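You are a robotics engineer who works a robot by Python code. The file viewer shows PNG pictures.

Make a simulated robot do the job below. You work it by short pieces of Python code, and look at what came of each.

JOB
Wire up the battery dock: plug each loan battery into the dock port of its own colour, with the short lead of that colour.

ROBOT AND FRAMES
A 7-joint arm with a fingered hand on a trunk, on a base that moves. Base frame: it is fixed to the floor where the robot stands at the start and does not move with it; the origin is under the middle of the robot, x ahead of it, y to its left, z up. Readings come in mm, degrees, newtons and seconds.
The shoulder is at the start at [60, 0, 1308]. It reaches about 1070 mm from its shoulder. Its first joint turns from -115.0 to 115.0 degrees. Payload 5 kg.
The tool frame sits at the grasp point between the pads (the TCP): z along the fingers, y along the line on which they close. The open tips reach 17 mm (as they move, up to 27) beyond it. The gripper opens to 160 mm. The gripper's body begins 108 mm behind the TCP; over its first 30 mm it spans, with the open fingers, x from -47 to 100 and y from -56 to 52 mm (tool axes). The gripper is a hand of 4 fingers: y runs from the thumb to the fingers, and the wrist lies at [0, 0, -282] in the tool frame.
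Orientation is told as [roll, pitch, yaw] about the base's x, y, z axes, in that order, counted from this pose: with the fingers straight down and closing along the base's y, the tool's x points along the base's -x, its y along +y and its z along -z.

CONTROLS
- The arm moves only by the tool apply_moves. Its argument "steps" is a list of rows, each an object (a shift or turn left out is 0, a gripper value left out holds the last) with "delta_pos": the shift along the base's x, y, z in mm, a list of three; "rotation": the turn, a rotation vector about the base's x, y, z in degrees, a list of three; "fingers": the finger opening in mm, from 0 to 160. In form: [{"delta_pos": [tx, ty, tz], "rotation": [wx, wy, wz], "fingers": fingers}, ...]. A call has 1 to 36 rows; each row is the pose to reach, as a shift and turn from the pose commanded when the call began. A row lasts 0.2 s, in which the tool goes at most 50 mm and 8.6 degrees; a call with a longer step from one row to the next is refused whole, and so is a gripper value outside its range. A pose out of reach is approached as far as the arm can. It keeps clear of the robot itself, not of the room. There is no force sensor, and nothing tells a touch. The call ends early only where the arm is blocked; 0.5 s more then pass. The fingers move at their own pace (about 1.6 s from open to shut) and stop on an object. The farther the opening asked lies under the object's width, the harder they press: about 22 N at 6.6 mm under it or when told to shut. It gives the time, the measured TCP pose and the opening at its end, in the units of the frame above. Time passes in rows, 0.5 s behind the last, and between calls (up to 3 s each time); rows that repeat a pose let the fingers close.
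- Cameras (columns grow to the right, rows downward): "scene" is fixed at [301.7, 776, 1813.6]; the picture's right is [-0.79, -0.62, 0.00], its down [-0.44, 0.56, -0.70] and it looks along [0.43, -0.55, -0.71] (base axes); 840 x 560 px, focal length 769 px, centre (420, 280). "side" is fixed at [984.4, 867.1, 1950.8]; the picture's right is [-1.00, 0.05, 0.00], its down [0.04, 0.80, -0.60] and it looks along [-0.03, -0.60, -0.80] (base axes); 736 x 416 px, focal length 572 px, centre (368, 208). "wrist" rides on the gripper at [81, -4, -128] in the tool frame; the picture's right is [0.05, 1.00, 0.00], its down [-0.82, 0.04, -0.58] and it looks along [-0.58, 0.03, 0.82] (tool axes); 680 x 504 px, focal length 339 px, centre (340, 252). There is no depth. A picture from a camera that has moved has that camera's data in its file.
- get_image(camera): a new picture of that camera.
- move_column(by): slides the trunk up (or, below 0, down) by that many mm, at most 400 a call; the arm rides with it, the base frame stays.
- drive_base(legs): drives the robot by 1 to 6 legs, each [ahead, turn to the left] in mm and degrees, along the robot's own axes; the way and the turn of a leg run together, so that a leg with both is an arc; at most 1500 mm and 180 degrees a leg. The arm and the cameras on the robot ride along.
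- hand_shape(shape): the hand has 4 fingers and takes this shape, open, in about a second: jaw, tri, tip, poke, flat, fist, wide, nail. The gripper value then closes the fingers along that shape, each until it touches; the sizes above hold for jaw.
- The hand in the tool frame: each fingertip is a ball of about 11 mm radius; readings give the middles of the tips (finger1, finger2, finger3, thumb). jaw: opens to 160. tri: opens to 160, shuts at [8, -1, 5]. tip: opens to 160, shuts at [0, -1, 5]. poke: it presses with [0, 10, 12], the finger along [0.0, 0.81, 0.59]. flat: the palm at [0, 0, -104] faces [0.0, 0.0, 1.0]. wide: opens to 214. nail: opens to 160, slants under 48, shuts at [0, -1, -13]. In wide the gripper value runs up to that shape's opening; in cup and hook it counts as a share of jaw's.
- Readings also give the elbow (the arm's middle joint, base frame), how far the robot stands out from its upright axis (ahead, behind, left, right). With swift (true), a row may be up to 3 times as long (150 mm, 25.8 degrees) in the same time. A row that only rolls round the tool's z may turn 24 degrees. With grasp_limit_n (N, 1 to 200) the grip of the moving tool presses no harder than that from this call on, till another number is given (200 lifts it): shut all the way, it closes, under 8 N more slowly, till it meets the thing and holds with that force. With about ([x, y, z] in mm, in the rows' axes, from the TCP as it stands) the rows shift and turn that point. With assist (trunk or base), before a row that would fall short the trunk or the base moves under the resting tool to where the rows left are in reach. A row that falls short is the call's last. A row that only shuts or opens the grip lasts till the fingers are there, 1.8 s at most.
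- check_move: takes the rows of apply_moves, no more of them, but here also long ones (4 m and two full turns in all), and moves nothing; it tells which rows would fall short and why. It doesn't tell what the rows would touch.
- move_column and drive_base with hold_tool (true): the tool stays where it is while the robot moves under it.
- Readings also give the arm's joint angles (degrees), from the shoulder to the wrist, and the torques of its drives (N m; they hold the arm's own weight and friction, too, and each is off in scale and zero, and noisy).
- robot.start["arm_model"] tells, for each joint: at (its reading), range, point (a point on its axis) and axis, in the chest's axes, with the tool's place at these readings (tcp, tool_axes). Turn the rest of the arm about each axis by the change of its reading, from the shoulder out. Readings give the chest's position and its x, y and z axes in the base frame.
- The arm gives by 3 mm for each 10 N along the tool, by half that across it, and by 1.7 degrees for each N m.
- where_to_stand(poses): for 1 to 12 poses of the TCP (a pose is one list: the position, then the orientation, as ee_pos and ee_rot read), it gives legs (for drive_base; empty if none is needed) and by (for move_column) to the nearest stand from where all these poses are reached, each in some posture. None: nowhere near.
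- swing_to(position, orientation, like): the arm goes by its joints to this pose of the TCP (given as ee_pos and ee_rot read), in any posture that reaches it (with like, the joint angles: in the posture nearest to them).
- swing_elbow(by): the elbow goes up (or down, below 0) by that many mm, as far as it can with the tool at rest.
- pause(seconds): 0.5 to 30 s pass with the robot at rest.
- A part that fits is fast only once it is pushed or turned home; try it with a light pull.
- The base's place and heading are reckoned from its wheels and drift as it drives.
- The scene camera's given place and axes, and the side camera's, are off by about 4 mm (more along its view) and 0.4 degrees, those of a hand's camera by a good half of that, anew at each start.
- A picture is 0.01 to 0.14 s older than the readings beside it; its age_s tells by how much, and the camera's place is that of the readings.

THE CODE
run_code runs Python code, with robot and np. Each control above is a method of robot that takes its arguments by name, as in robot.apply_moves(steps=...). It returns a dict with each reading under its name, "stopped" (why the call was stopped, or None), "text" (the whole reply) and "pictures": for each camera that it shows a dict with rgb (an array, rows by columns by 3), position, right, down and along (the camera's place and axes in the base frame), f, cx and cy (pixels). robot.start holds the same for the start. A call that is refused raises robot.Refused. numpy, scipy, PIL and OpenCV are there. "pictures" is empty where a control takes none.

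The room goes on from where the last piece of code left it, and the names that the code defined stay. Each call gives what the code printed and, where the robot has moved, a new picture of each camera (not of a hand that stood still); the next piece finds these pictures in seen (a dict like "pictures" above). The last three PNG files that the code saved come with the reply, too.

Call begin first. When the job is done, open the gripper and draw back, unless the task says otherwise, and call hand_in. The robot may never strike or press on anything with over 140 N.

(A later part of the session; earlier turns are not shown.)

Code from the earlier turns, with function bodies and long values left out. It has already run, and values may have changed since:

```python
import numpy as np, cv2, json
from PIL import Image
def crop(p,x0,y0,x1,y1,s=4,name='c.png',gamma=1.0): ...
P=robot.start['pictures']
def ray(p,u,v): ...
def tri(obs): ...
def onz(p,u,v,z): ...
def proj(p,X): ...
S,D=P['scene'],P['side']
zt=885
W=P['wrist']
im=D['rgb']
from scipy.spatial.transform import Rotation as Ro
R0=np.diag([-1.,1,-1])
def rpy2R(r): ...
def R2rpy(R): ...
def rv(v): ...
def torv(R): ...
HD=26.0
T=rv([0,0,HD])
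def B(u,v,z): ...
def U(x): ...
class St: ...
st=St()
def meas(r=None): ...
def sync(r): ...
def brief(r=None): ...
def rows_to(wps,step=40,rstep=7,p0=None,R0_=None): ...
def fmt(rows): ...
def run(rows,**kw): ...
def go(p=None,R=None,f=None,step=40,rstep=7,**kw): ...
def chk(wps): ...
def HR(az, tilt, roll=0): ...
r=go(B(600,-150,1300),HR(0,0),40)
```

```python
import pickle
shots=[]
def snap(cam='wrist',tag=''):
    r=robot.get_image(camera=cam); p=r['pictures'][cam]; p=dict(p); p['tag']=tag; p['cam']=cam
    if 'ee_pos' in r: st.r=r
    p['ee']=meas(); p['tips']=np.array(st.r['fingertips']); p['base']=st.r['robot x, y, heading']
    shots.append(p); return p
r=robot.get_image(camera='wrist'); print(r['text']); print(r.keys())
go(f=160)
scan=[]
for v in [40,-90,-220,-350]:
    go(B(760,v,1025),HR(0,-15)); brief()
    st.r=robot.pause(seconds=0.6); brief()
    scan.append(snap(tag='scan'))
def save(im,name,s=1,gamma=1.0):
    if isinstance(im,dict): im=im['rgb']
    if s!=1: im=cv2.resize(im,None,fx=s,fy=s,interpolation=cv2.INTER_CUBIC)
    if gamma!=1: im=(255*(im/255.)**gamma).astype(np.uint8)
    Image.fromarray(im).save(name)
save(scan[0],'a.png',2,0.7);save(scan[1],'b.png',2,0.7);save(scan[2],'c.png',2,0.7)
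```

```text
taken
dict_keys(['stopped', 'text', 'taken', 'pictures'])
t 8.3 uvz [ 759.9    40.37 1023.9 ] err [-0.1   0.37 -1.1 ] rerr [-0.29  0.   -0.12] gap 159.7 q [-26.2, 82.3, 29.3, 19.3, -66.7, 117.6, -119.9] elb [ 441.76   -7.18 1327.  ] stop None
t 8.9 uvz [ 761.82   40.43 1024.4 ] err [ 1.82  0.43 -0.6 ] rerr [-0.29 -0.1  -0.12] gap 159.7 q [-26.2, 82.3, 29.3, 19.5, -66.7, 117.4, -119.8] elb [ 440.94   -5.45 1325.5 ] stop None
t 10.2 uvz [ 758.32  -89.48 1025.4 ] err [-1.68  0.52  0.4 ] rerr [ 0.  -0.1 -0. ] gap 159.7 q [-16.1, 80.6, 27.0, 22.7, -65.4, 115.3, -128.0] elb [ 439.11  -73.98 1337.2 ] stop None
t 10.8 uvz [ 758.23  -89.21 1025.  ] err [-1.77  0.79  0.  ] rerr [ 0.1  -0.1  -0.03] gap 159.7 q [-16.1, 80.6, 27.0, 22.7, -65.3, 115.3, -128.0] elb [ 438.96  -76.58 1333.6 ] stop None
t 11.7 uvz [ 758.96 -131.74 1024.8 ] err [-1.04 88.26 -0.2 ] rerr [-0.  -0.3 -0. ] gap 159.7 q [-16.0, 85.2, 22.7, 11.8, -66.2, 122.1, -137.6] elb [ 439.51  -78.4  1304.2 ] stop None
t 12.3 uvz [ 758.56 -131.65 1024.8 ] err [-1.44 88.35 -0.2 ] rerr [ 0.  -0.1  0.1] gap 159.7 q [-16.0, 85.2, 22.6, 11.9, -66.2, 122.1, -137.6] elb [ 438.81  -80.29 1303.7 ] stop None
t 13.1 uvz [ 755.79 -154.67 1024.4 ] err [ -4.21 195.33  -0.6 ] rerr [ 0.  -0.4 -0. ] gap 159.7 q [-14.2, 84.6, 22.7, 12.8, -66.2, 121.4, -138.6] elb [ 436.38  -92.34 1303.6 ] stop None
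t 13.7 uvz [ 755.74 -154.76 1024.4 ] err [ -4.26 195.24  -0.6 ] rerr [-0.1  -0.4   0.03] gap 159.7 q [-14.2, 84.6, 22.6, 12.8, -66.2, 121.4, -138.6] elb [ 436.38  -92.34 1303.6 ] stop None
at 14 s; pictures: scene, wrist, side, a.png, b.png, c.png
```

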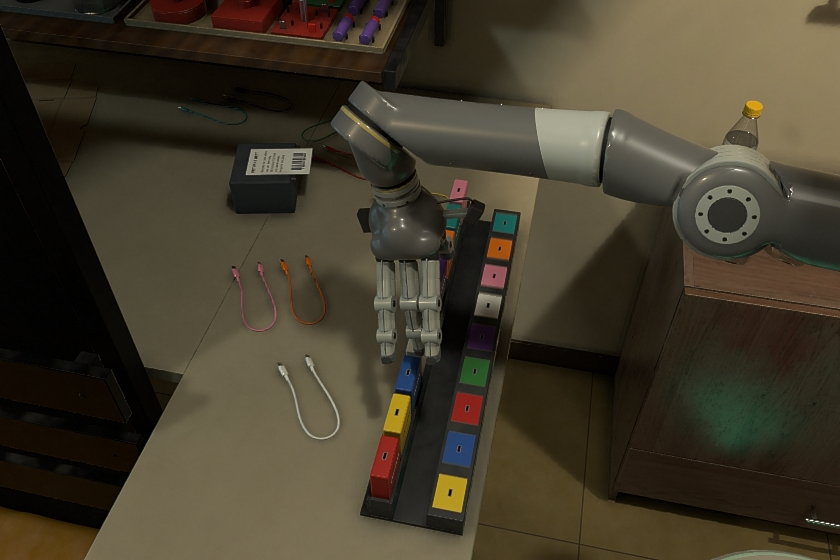

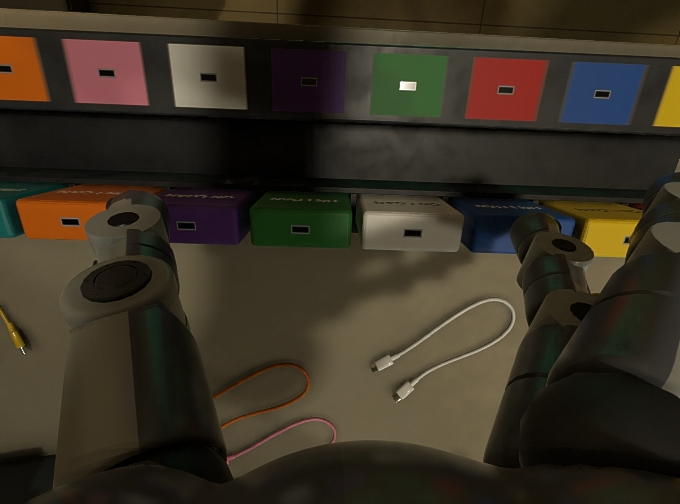

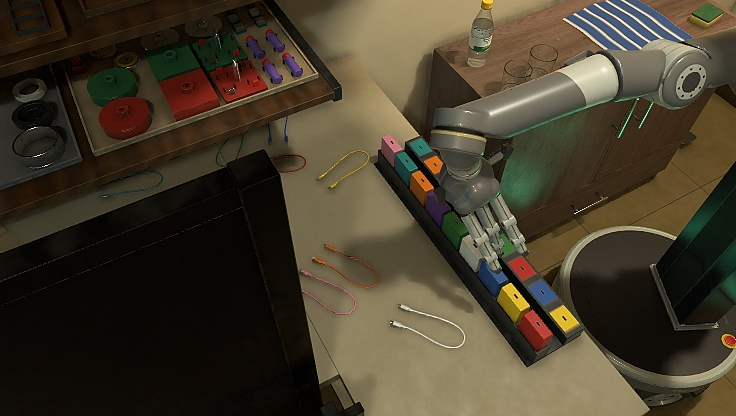

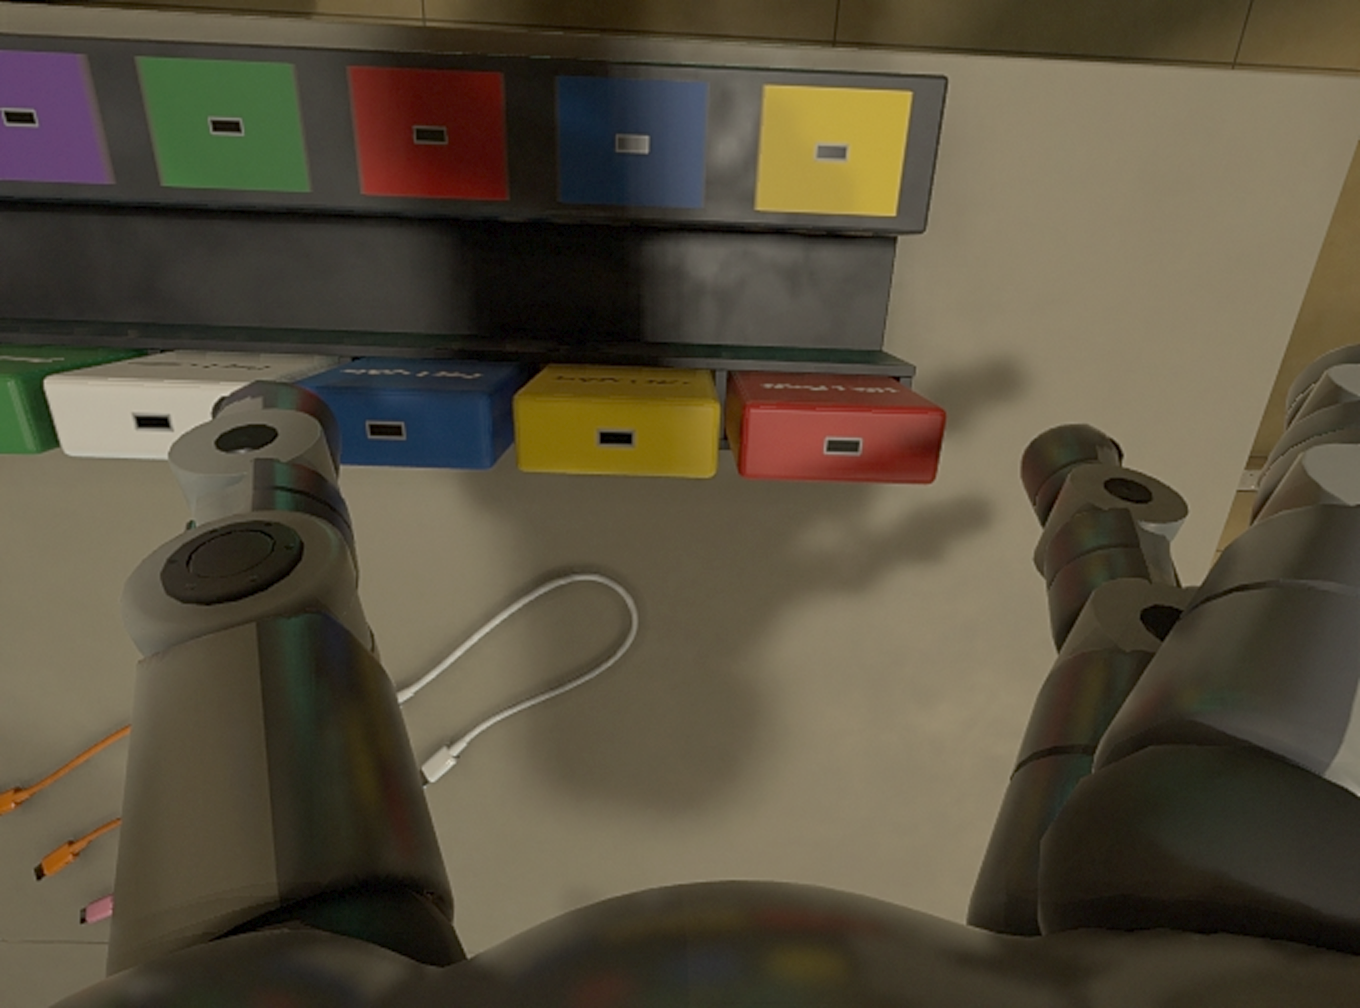

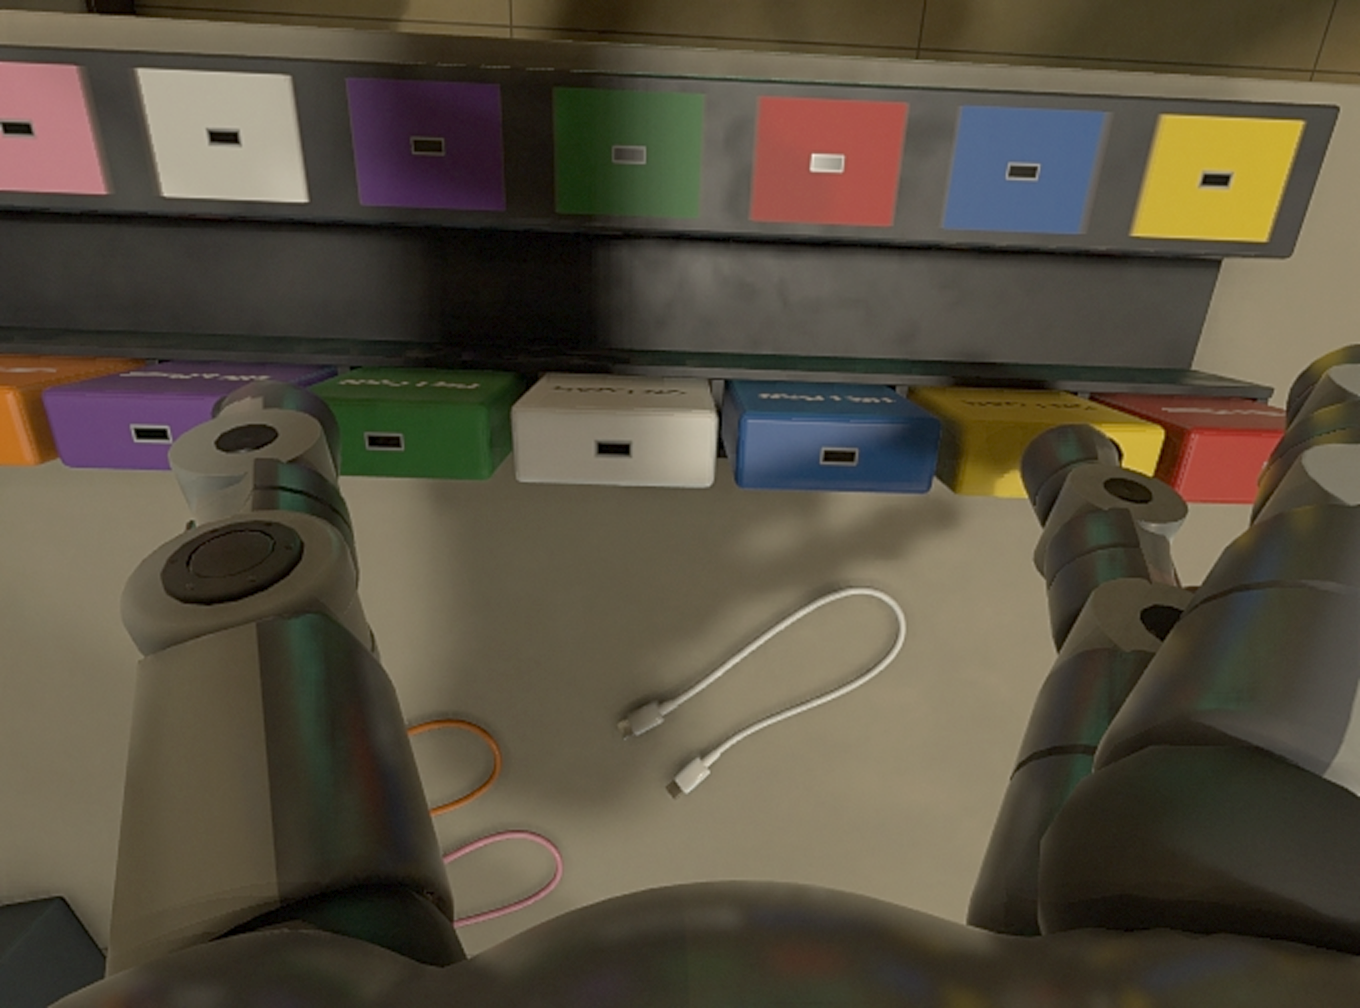

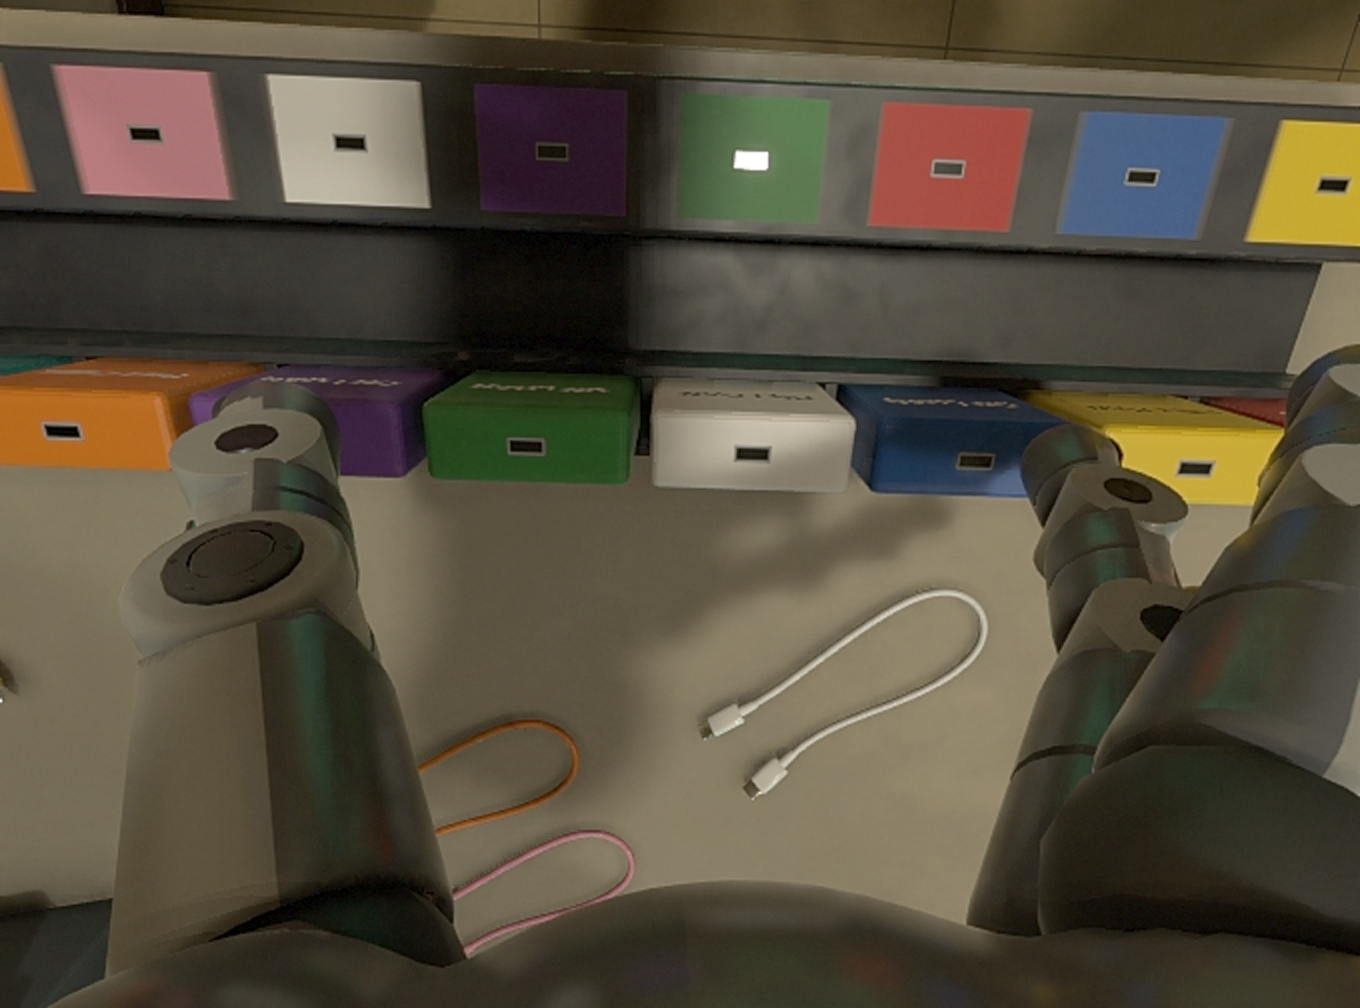

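```python
r=robot.apply_moves(steps=[{'delta_pos':[0,0,0]}]); print(r['text']); st.r=r
ims=[]
for i in range(4):
    st.r=robot.pause(seconds=0.6); p=snap(); ims.append(p); print(U(st.r['ee_pos']),st.r['ee_rot'],U(p['position']),p['along'],st.r['joint torques'])
g=[cv2.cvtColor(p['rgb'][20:160,60:620],cv2.COLOR_RGB2GRAY).astype(np.float32) for p in ims]
for i in range(1,4): print(cv2.phaseCorrelate(g[0],g[i]))
for p in scan+ims:
    e,R=p['ee']; print(R.T@(p['position']-e),R.T@p['along'],R.T@p['right'])
crop(np.mean([p['rgb'] for p in ims],0).astype(np.uint8),270,60,450,260,6,'a.png',0.7)
crop(np.mean([p['rgb'] for p in ims],0).astype(np.uint8),350,330,440,420,10,'b.png',0.7)
```

```text
clock: 13.9
ee_pos: [747.1, 192.2, 1024.4]
ee_rot: [-0.1, 14.6, 26.0]
finger_gap: 159.7
shape: nail
fingertips: [[30.5, 125.2, -15.3], [-0.5, 91.1, 6.0], [-30.9, 125.0, -15.4], [-0.3, -93.4, 3.9]]
joint angles: [-14.2, 84.6, 22.6, 12.8, -66.2, 121.4, -138.6]
joint torques: [0.43, -38.72, 1.68, -10.27, 0.11, 0.46, -0.16]
elbow: [432.7, 108.3, 1303.6]
joints allow a turn about the tool's z of: [310.0, -40.0]
trunk travel left (down, up): [-917.0, 73.0]
robot x, y, heading: [0.6, -0.3, -0.0]
stands out: [874.0, 302.0, 345.0, 345.0]
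chest position: [-0.6, 0.5, 1304.2]
chest axes: [[1.0, 0.0, -0.0001], [0.0, 1.0, -0.0001], [0.0001, 0.0001, 1.0]]
[ 755.74 -154.76 1024.5 ] [-0.1, 14.6, 26.0] [ 710.1  -156.42 1168.1 ] [ 0.3   0.18 -0.94] [0.45, -38.79, 1.62, -10.09, 0.13, 0.44, -0.16]
[ 755.74 -154.76 1024.4 ] [-0.1, 14.6, 26.0] [ 710.1  -156.42 1168.1 ] [ 0.3   0.18 -0.94] [0.67, -38.55, 1.47, -10.03, 0.14, 0.42, -0.16]
[ 755.74 -154.76 1024.4 ] [-0.1, 14.6, 26.0] [ 710.1  -156.42 1168.1 ] [ 0.3   0.18 -0.94] [0.49, -38.48, 1.52, -10.01, 0.12, 0.48, -0.13]
[ 755.74 -154.76 1024.4 ] [-0.1, 14.6, 26.0] [ 710.1  -156.42 1168.1 ] [ 0.3   0.18 -0.94] [0.64, -38.64, 1.49, -9.78, 0.15, 0.42, -0.17]
((0.006260989066277034, 0.03922446294235726), 0.9844780742754171)
((-0.0062218565447551555, 0.030424322183947083), 0.9904617886116476)
((-0.0033909164603755926, 0.017354837354190522), 0.9934432495523382)
[  81.99   -2.54 -127.49] [-0.58  0.03  0.82] [ 0.05  1.   -0.  ]
[  80.2    -5.49 -127.89] [-0.58  0.03  0.82] [0.05 1.   0.  ]
[  80.42   -2.64 -128.75] [-0.58  0.03  0.82] [0.05 1.   0.  ]
[  80.39   -1.88 -127.55] [-0.58  0.03  0.82] [ 0.05  1.   -0.  ]
[  80.37   -1.88 -127.45] [-0.58  0.03  0.82] [ 0.05  1.   -0.  ]
[  80.39   -1.88 -127.55] [-0.58  0.03  0.82] [ 0.05  1.   -0.  ]
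[  80.39   -1.88 -127.55] [-0.58  0.03  0.82] [ 0.05  1.   -0.  ]
[  80.39   -1.88 -127.55] [-0.58  0.03  0.82] [ 0.05  1.   -0.  ]
at 16 s; pictures: scene, wrist, side, a.png, b.png
```

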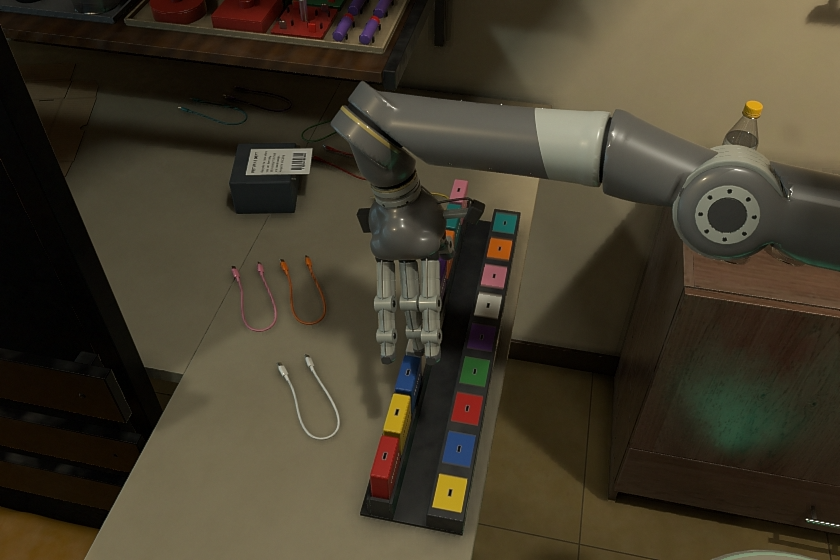

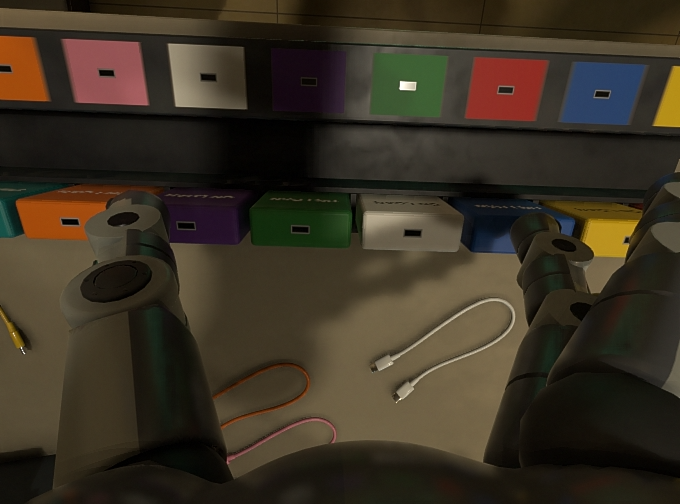

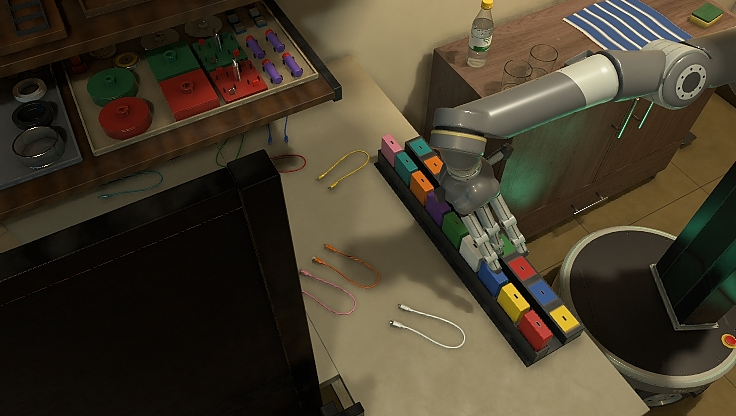

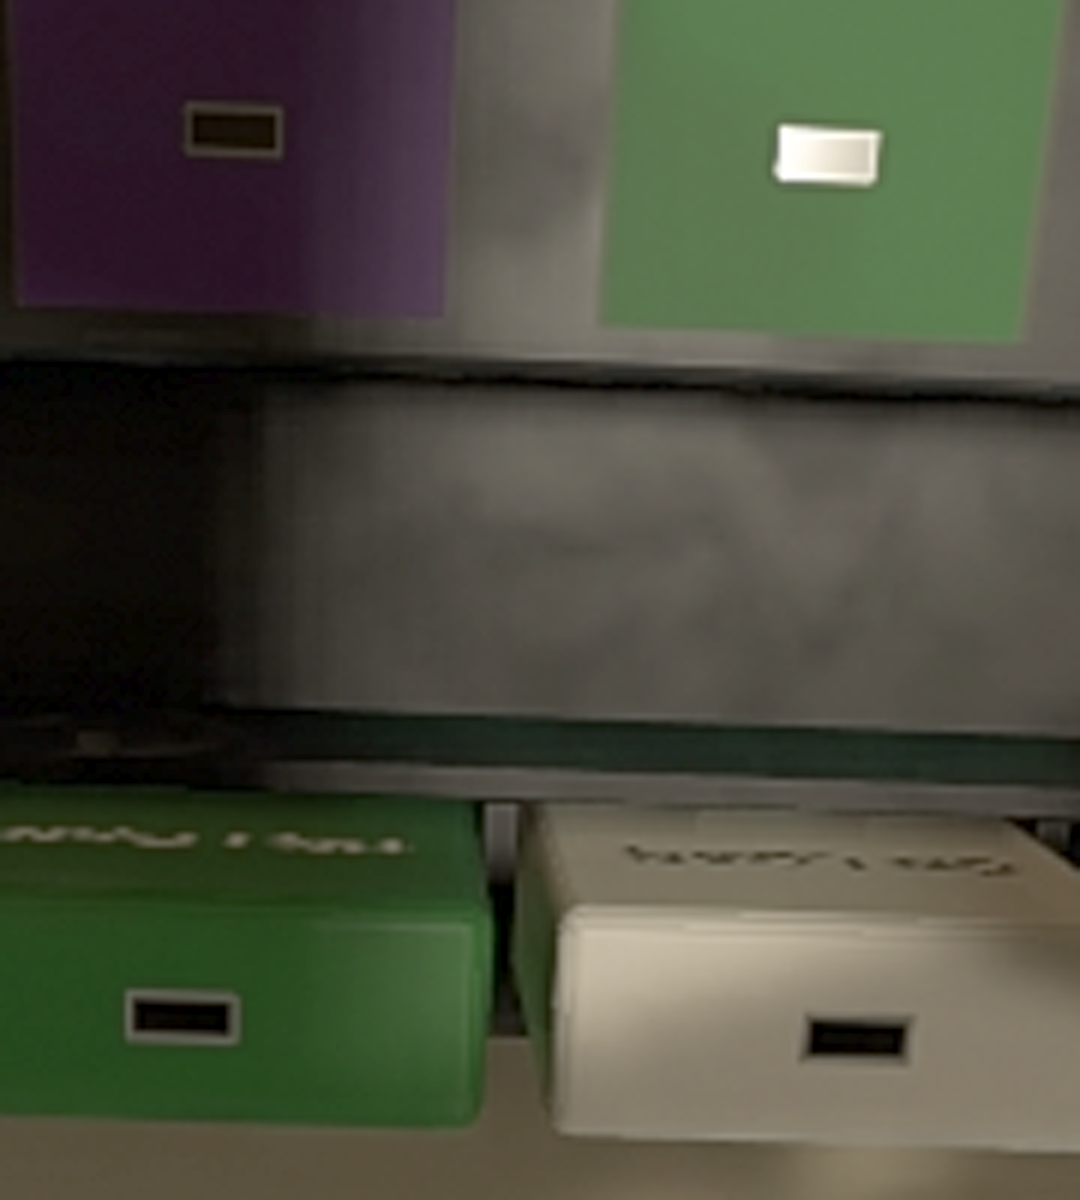

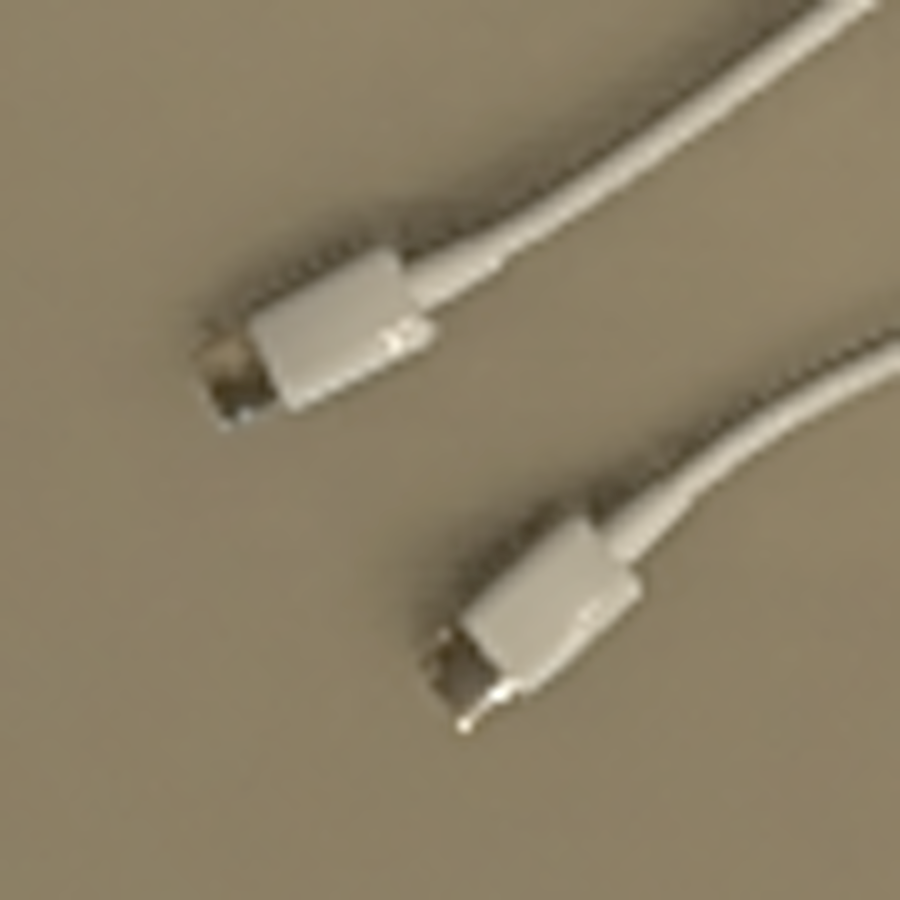

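```python
sync(st.r)
def run(rows,**kw):
    for i in range(0,len(rows),36):
        ch=rows[i:i+36]
        r=robot.apply_moves(steps=fmt(ch),**kw); st.r=r
        extra=[k for k in r if k not in KN]
        if extra: print('EXTRA',[(k,r[k]) for k in extra])
        p,R=meas(r)
        if r['stopped'] or np.linalg.norm(p-ch[-1][0])>15 or np.linalg.norm(torv(R@ch[-1][1].T))>5:
            print('STOPPED/SHORT',r['stopped'],U(p-ch[-1][0])); print(r['text'][:300]); sync(r); raise RuntimeError('short')
        st.p,st.R=ch[-1][0].copy(),ch[-1][1].copy()
    return r
KN=set(robot.start.keys())|{"joints allow a turn about the tool's z of"}
go(B(650,-100,1200),HR(0,0))
S=robot.start['pictures']['scene']
tp=S['position']+S['along']*330
# tool x toward the camera, tool z along picture left
xx=-S['along']; zz=-S['right']; yy=np.cross(zz,xx)
from scipy.linalg import polar
Rc=polar(np.c_[xx,yy,zz])[0]
print(U(tp),R2rpy(Rc))
chk([(B(600,100,1400),HR(10,70,90)),(tp,Rc)])
chk([(B(600,100,1400),HR(10,70,-90)),(tp,Rc@rv([0,0,180]))])
brief()
```

```text
[ 660.22  339.54 1577.81] [ 90.    45.6  -51.78]
every row is in reach
fingertips at the last pose, as now bent (base frame): [[476.0, 534.0, 1688.0], [491.0, 550.0, 1643.0], [502.0, 501.0, 1645.0], [408.0, 652.0, 1514.0]]
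every row is in reach
fingertips at the last pose, as now bent (base frame): [[392.0, 641.0, 1470.0], [410.0, 652.0, 1515.0], [366.0, 674.0, 1513.0], [490.0, 548.0, 1644.0]]
t 18.4 uvz [ 650.88  -96.71 1199.4 ] err [ 0.88  3.29 -0.6 ] rerr [ 0.  -0.2  0.1] gap 159.7 q [11.5, 37.8, 45.3, 86.1, -50.8, 80.1, -100.4] elb [ 276.75 -163.46 1593.8 ] stop None
at 18 s; pictures: scene, wrist, side
```

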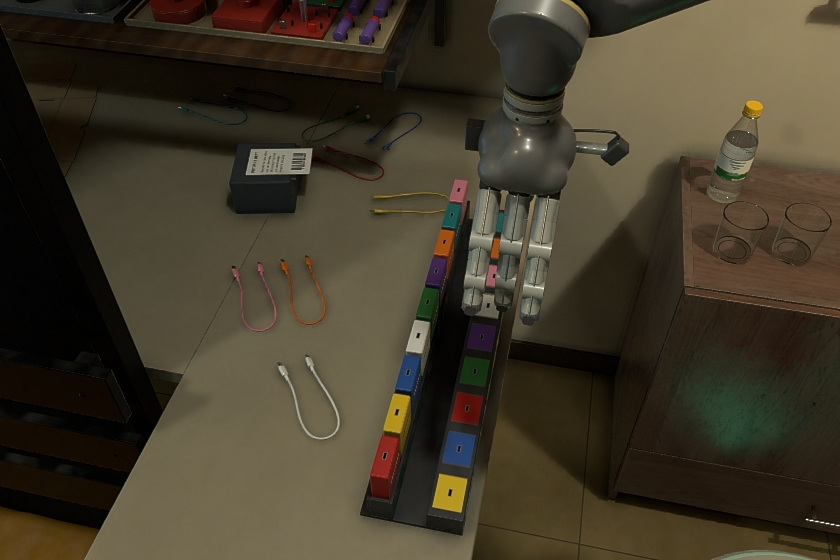

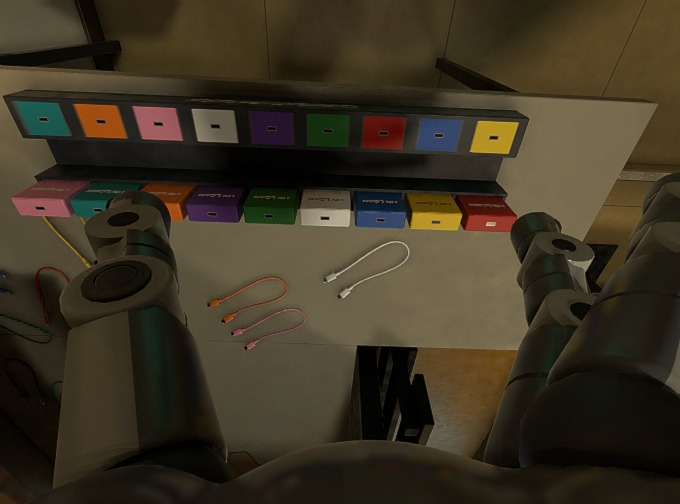

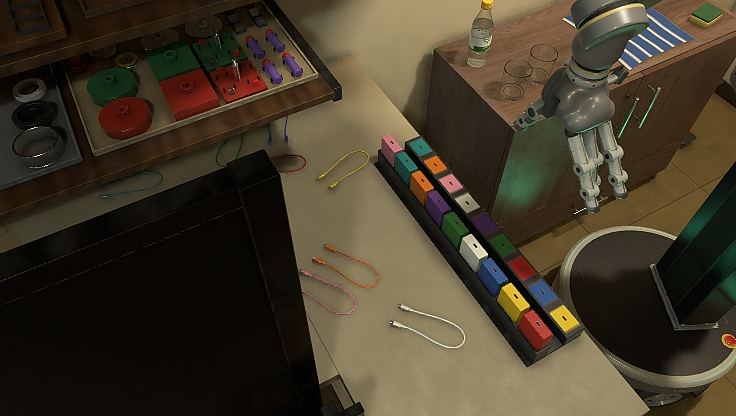

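```python
look=[]
go(B(600,-200,1250),HR(-25,40)); brief(); look.append(snap(tag='look'))
go(B(600,100,1250),HR(10,45)); brief(); look.append(snap(tag='look'))
go(B(620,-380,1080),HR(-20,40)); brief(); look.append(snap(tag='look'))
for p,n in zip(look,'abc'): save(np.ascontiguousarray(p['rgb'][::-1,::-1]),n+'.png',2,0.5)
```

```text
t 20.3 uvz [ 601.17 -199.08 1251.4 ] err [1.17 0.92 1.4 ] rerr [ 0.05 -0.25  0.43] gap 159.7 q [27.2, 5.4, 40.5, 125.9, -50.6, 16.6, -41.8] elb [ 114.99  -64.43 1689.6 ] stop None
t 22.4 uvz [ 602.41  105.94 1252.4 ] err [2.41 5.94 2.4 ] rerr [ 0.16 -0.07  0.04] gap 159.7 q [6.2, 2.9, 48.5, 131.5, -77.5, 7.1, -13.1] elb [ 112.28  -24.83 1693.  ] stop None
t 25.6 uvz [ 623.09 -377.   1083.1 ] err [3.09 3.   3.1 ] rerr [-0.03 -0.09  0.5 ] gap 159.7 q [37.8, 38.8, 33.5, 113.7, -139.3, 8.7, 19.5] elb [ 188.99 -257.17 1588.9 ] stop None
at 26 s; pictures: scene, wrist, side, a.png, b.png, c.png
```

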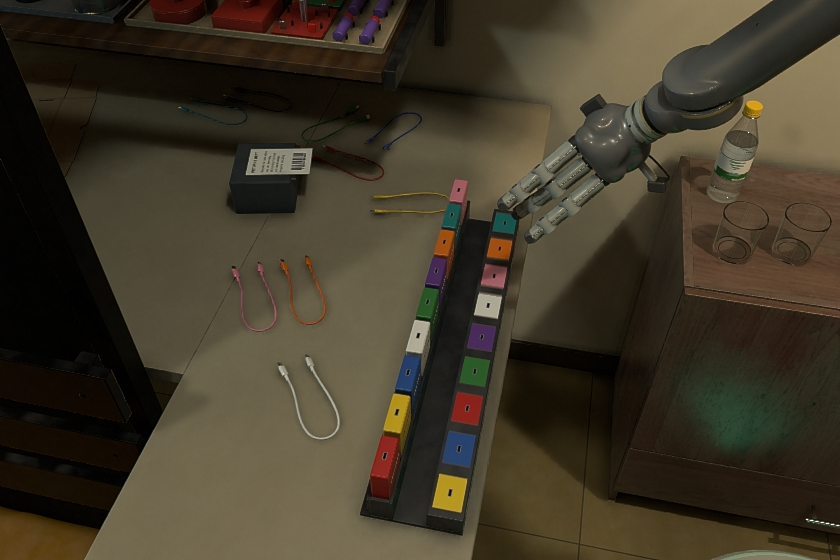

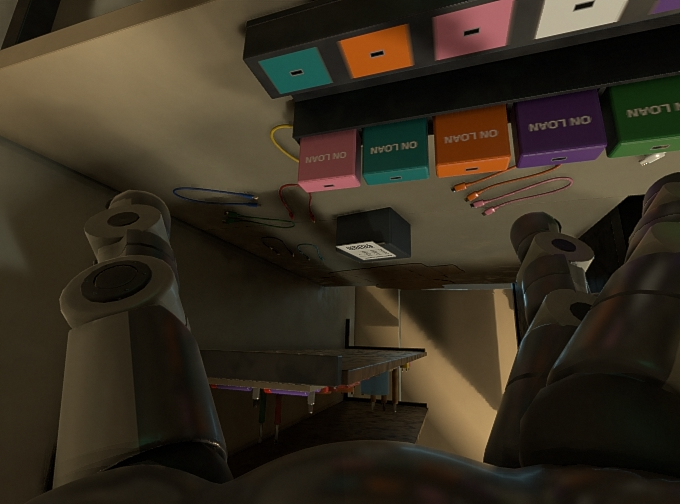

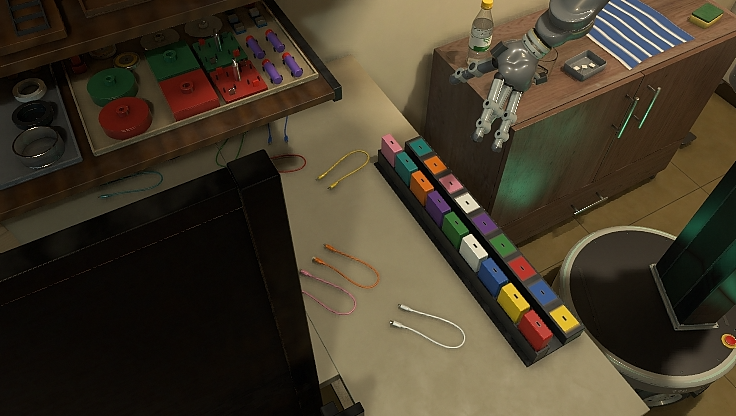

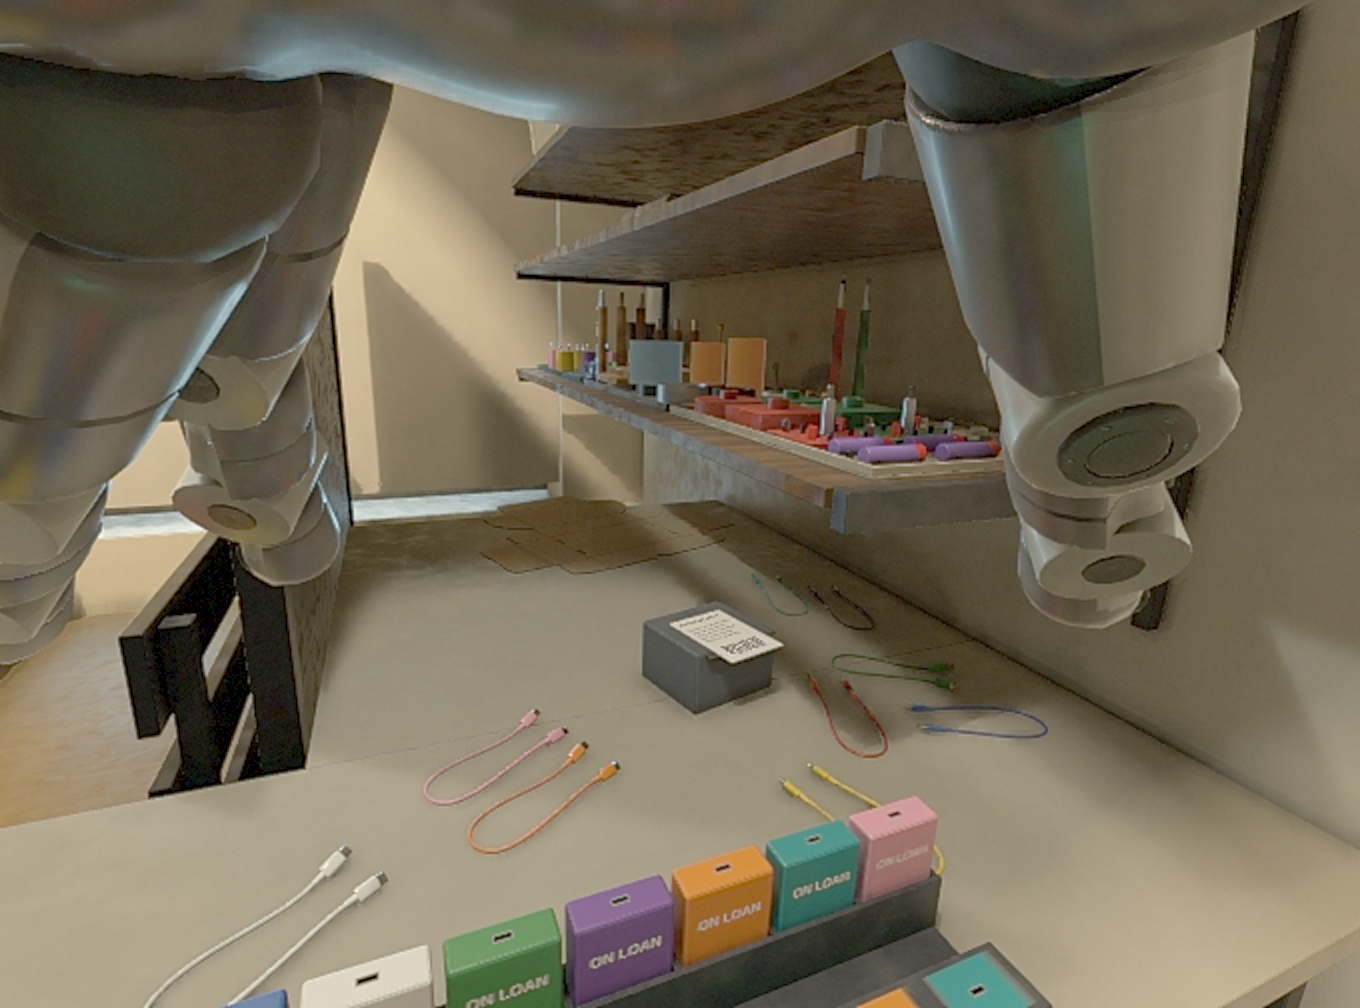

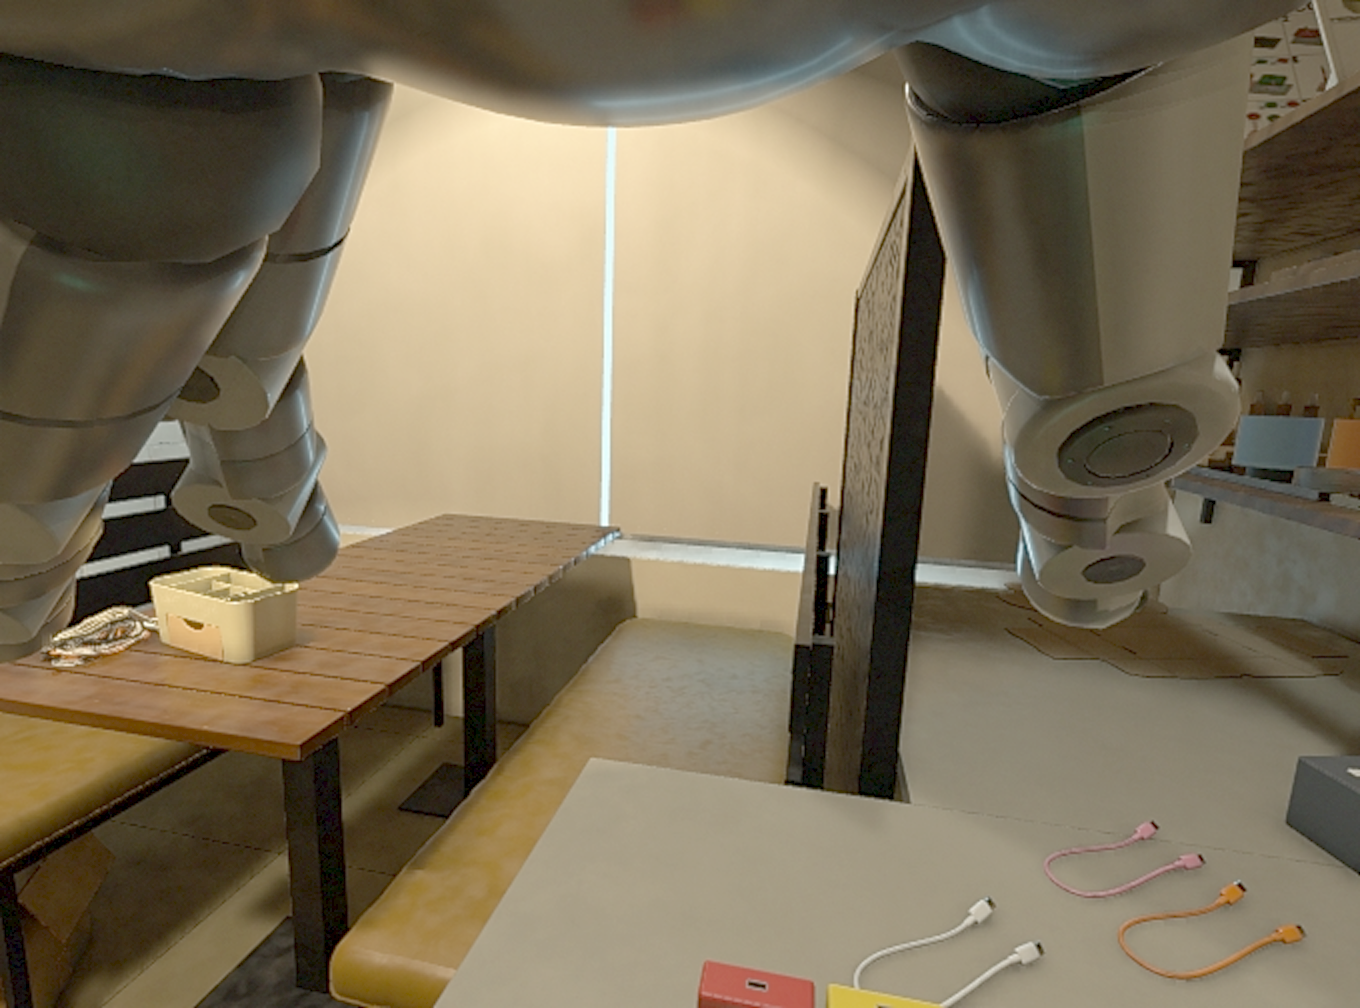

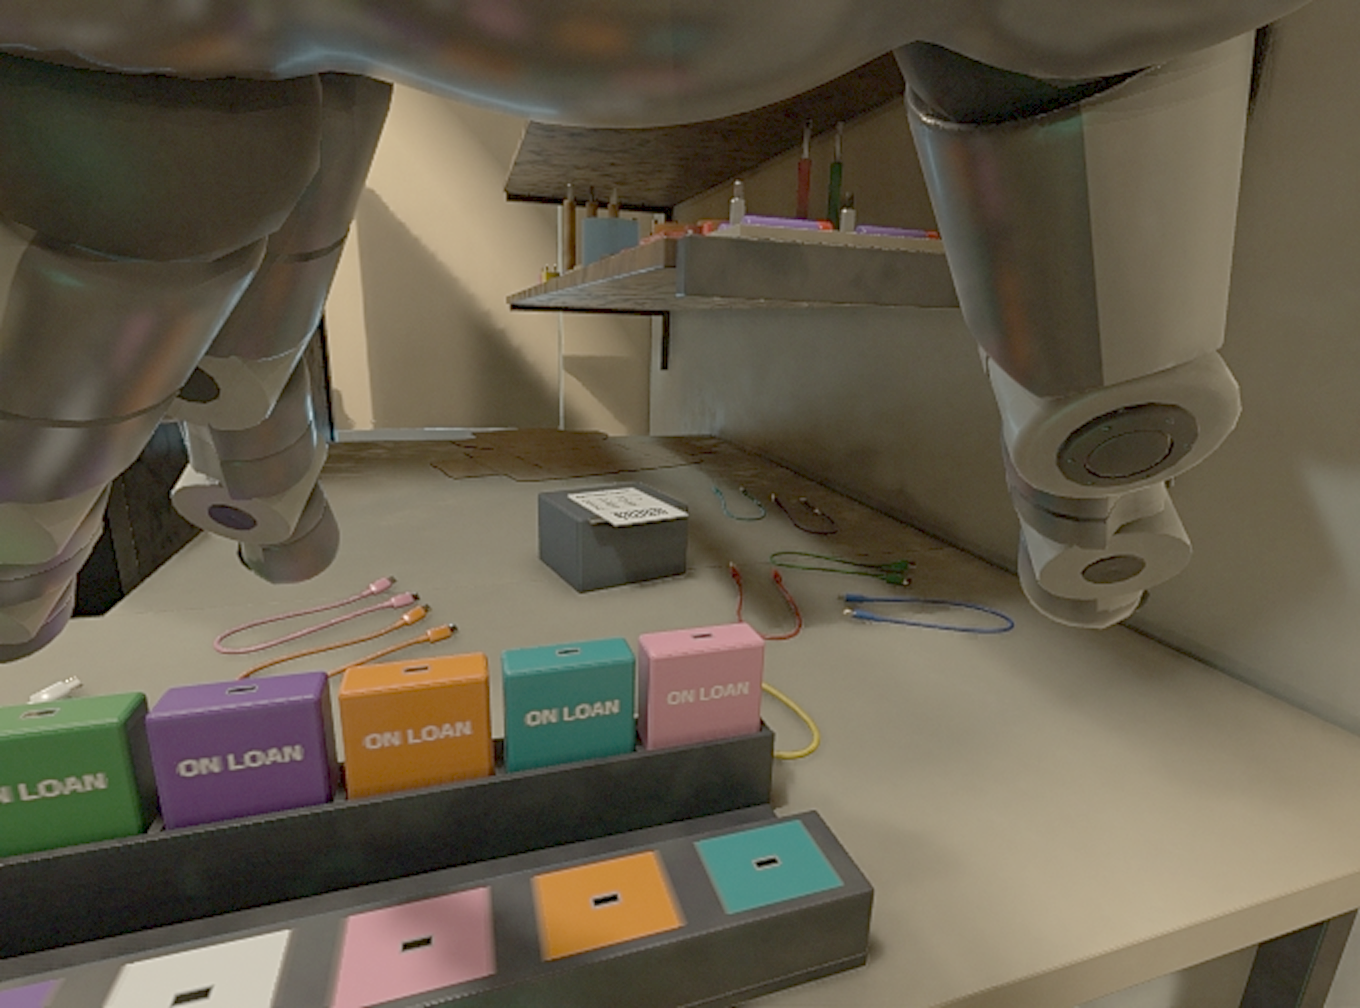

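```python
st.p=st.p+B(2,3,2)
go(B(600,-200,1250),HR(0,40)); 
go(B(620,100,1400),HR(10,70,90),12); brief()
go(tp,Rc); brief()
st.r=robot.pause(seconds=1); print(st.r['fingertips'],st.r['finger_gap'])
hs=[snap('scene')]
crop(hs[0],220,130,620,430,3,'a.png',0.7)
p=snap(); crop(p,200,150,480,330,4,'b.png',0.5)
```

```text
t 30.7 uvz [ 620.64   98.61 1399.1 ] err [ 0.64 -1.39 -0.9 ] rerr [-0.21  0.06  0.1 ] gap 13.9 q [16.9, -16.0, 51.2, 135.6, -17.4, -20.3, 37.2] elb [  13.51   53.71 1686.4 ] stop None
t 32.8 uvz [ 659.67  340.14 1575.2 ] err [-0.55  0.6  -2.61] rerr [-0.32  0.07 -0.18] gap 12.4 q [-2.2, 14.7, 75.9, 107.6, 70.6, -56.6, -1.7] elb [ 168.29  -31.12 1679.  ] stop None
[[29.7, 122.8, -13.8], [-0.5, 16.8, -11.7], [-29.9, 124.1, -14.2], [0.5, -19.7, -14.1]] 12.4
at 34 s; pictures: scene, wrist, side, a.png, b.png
```

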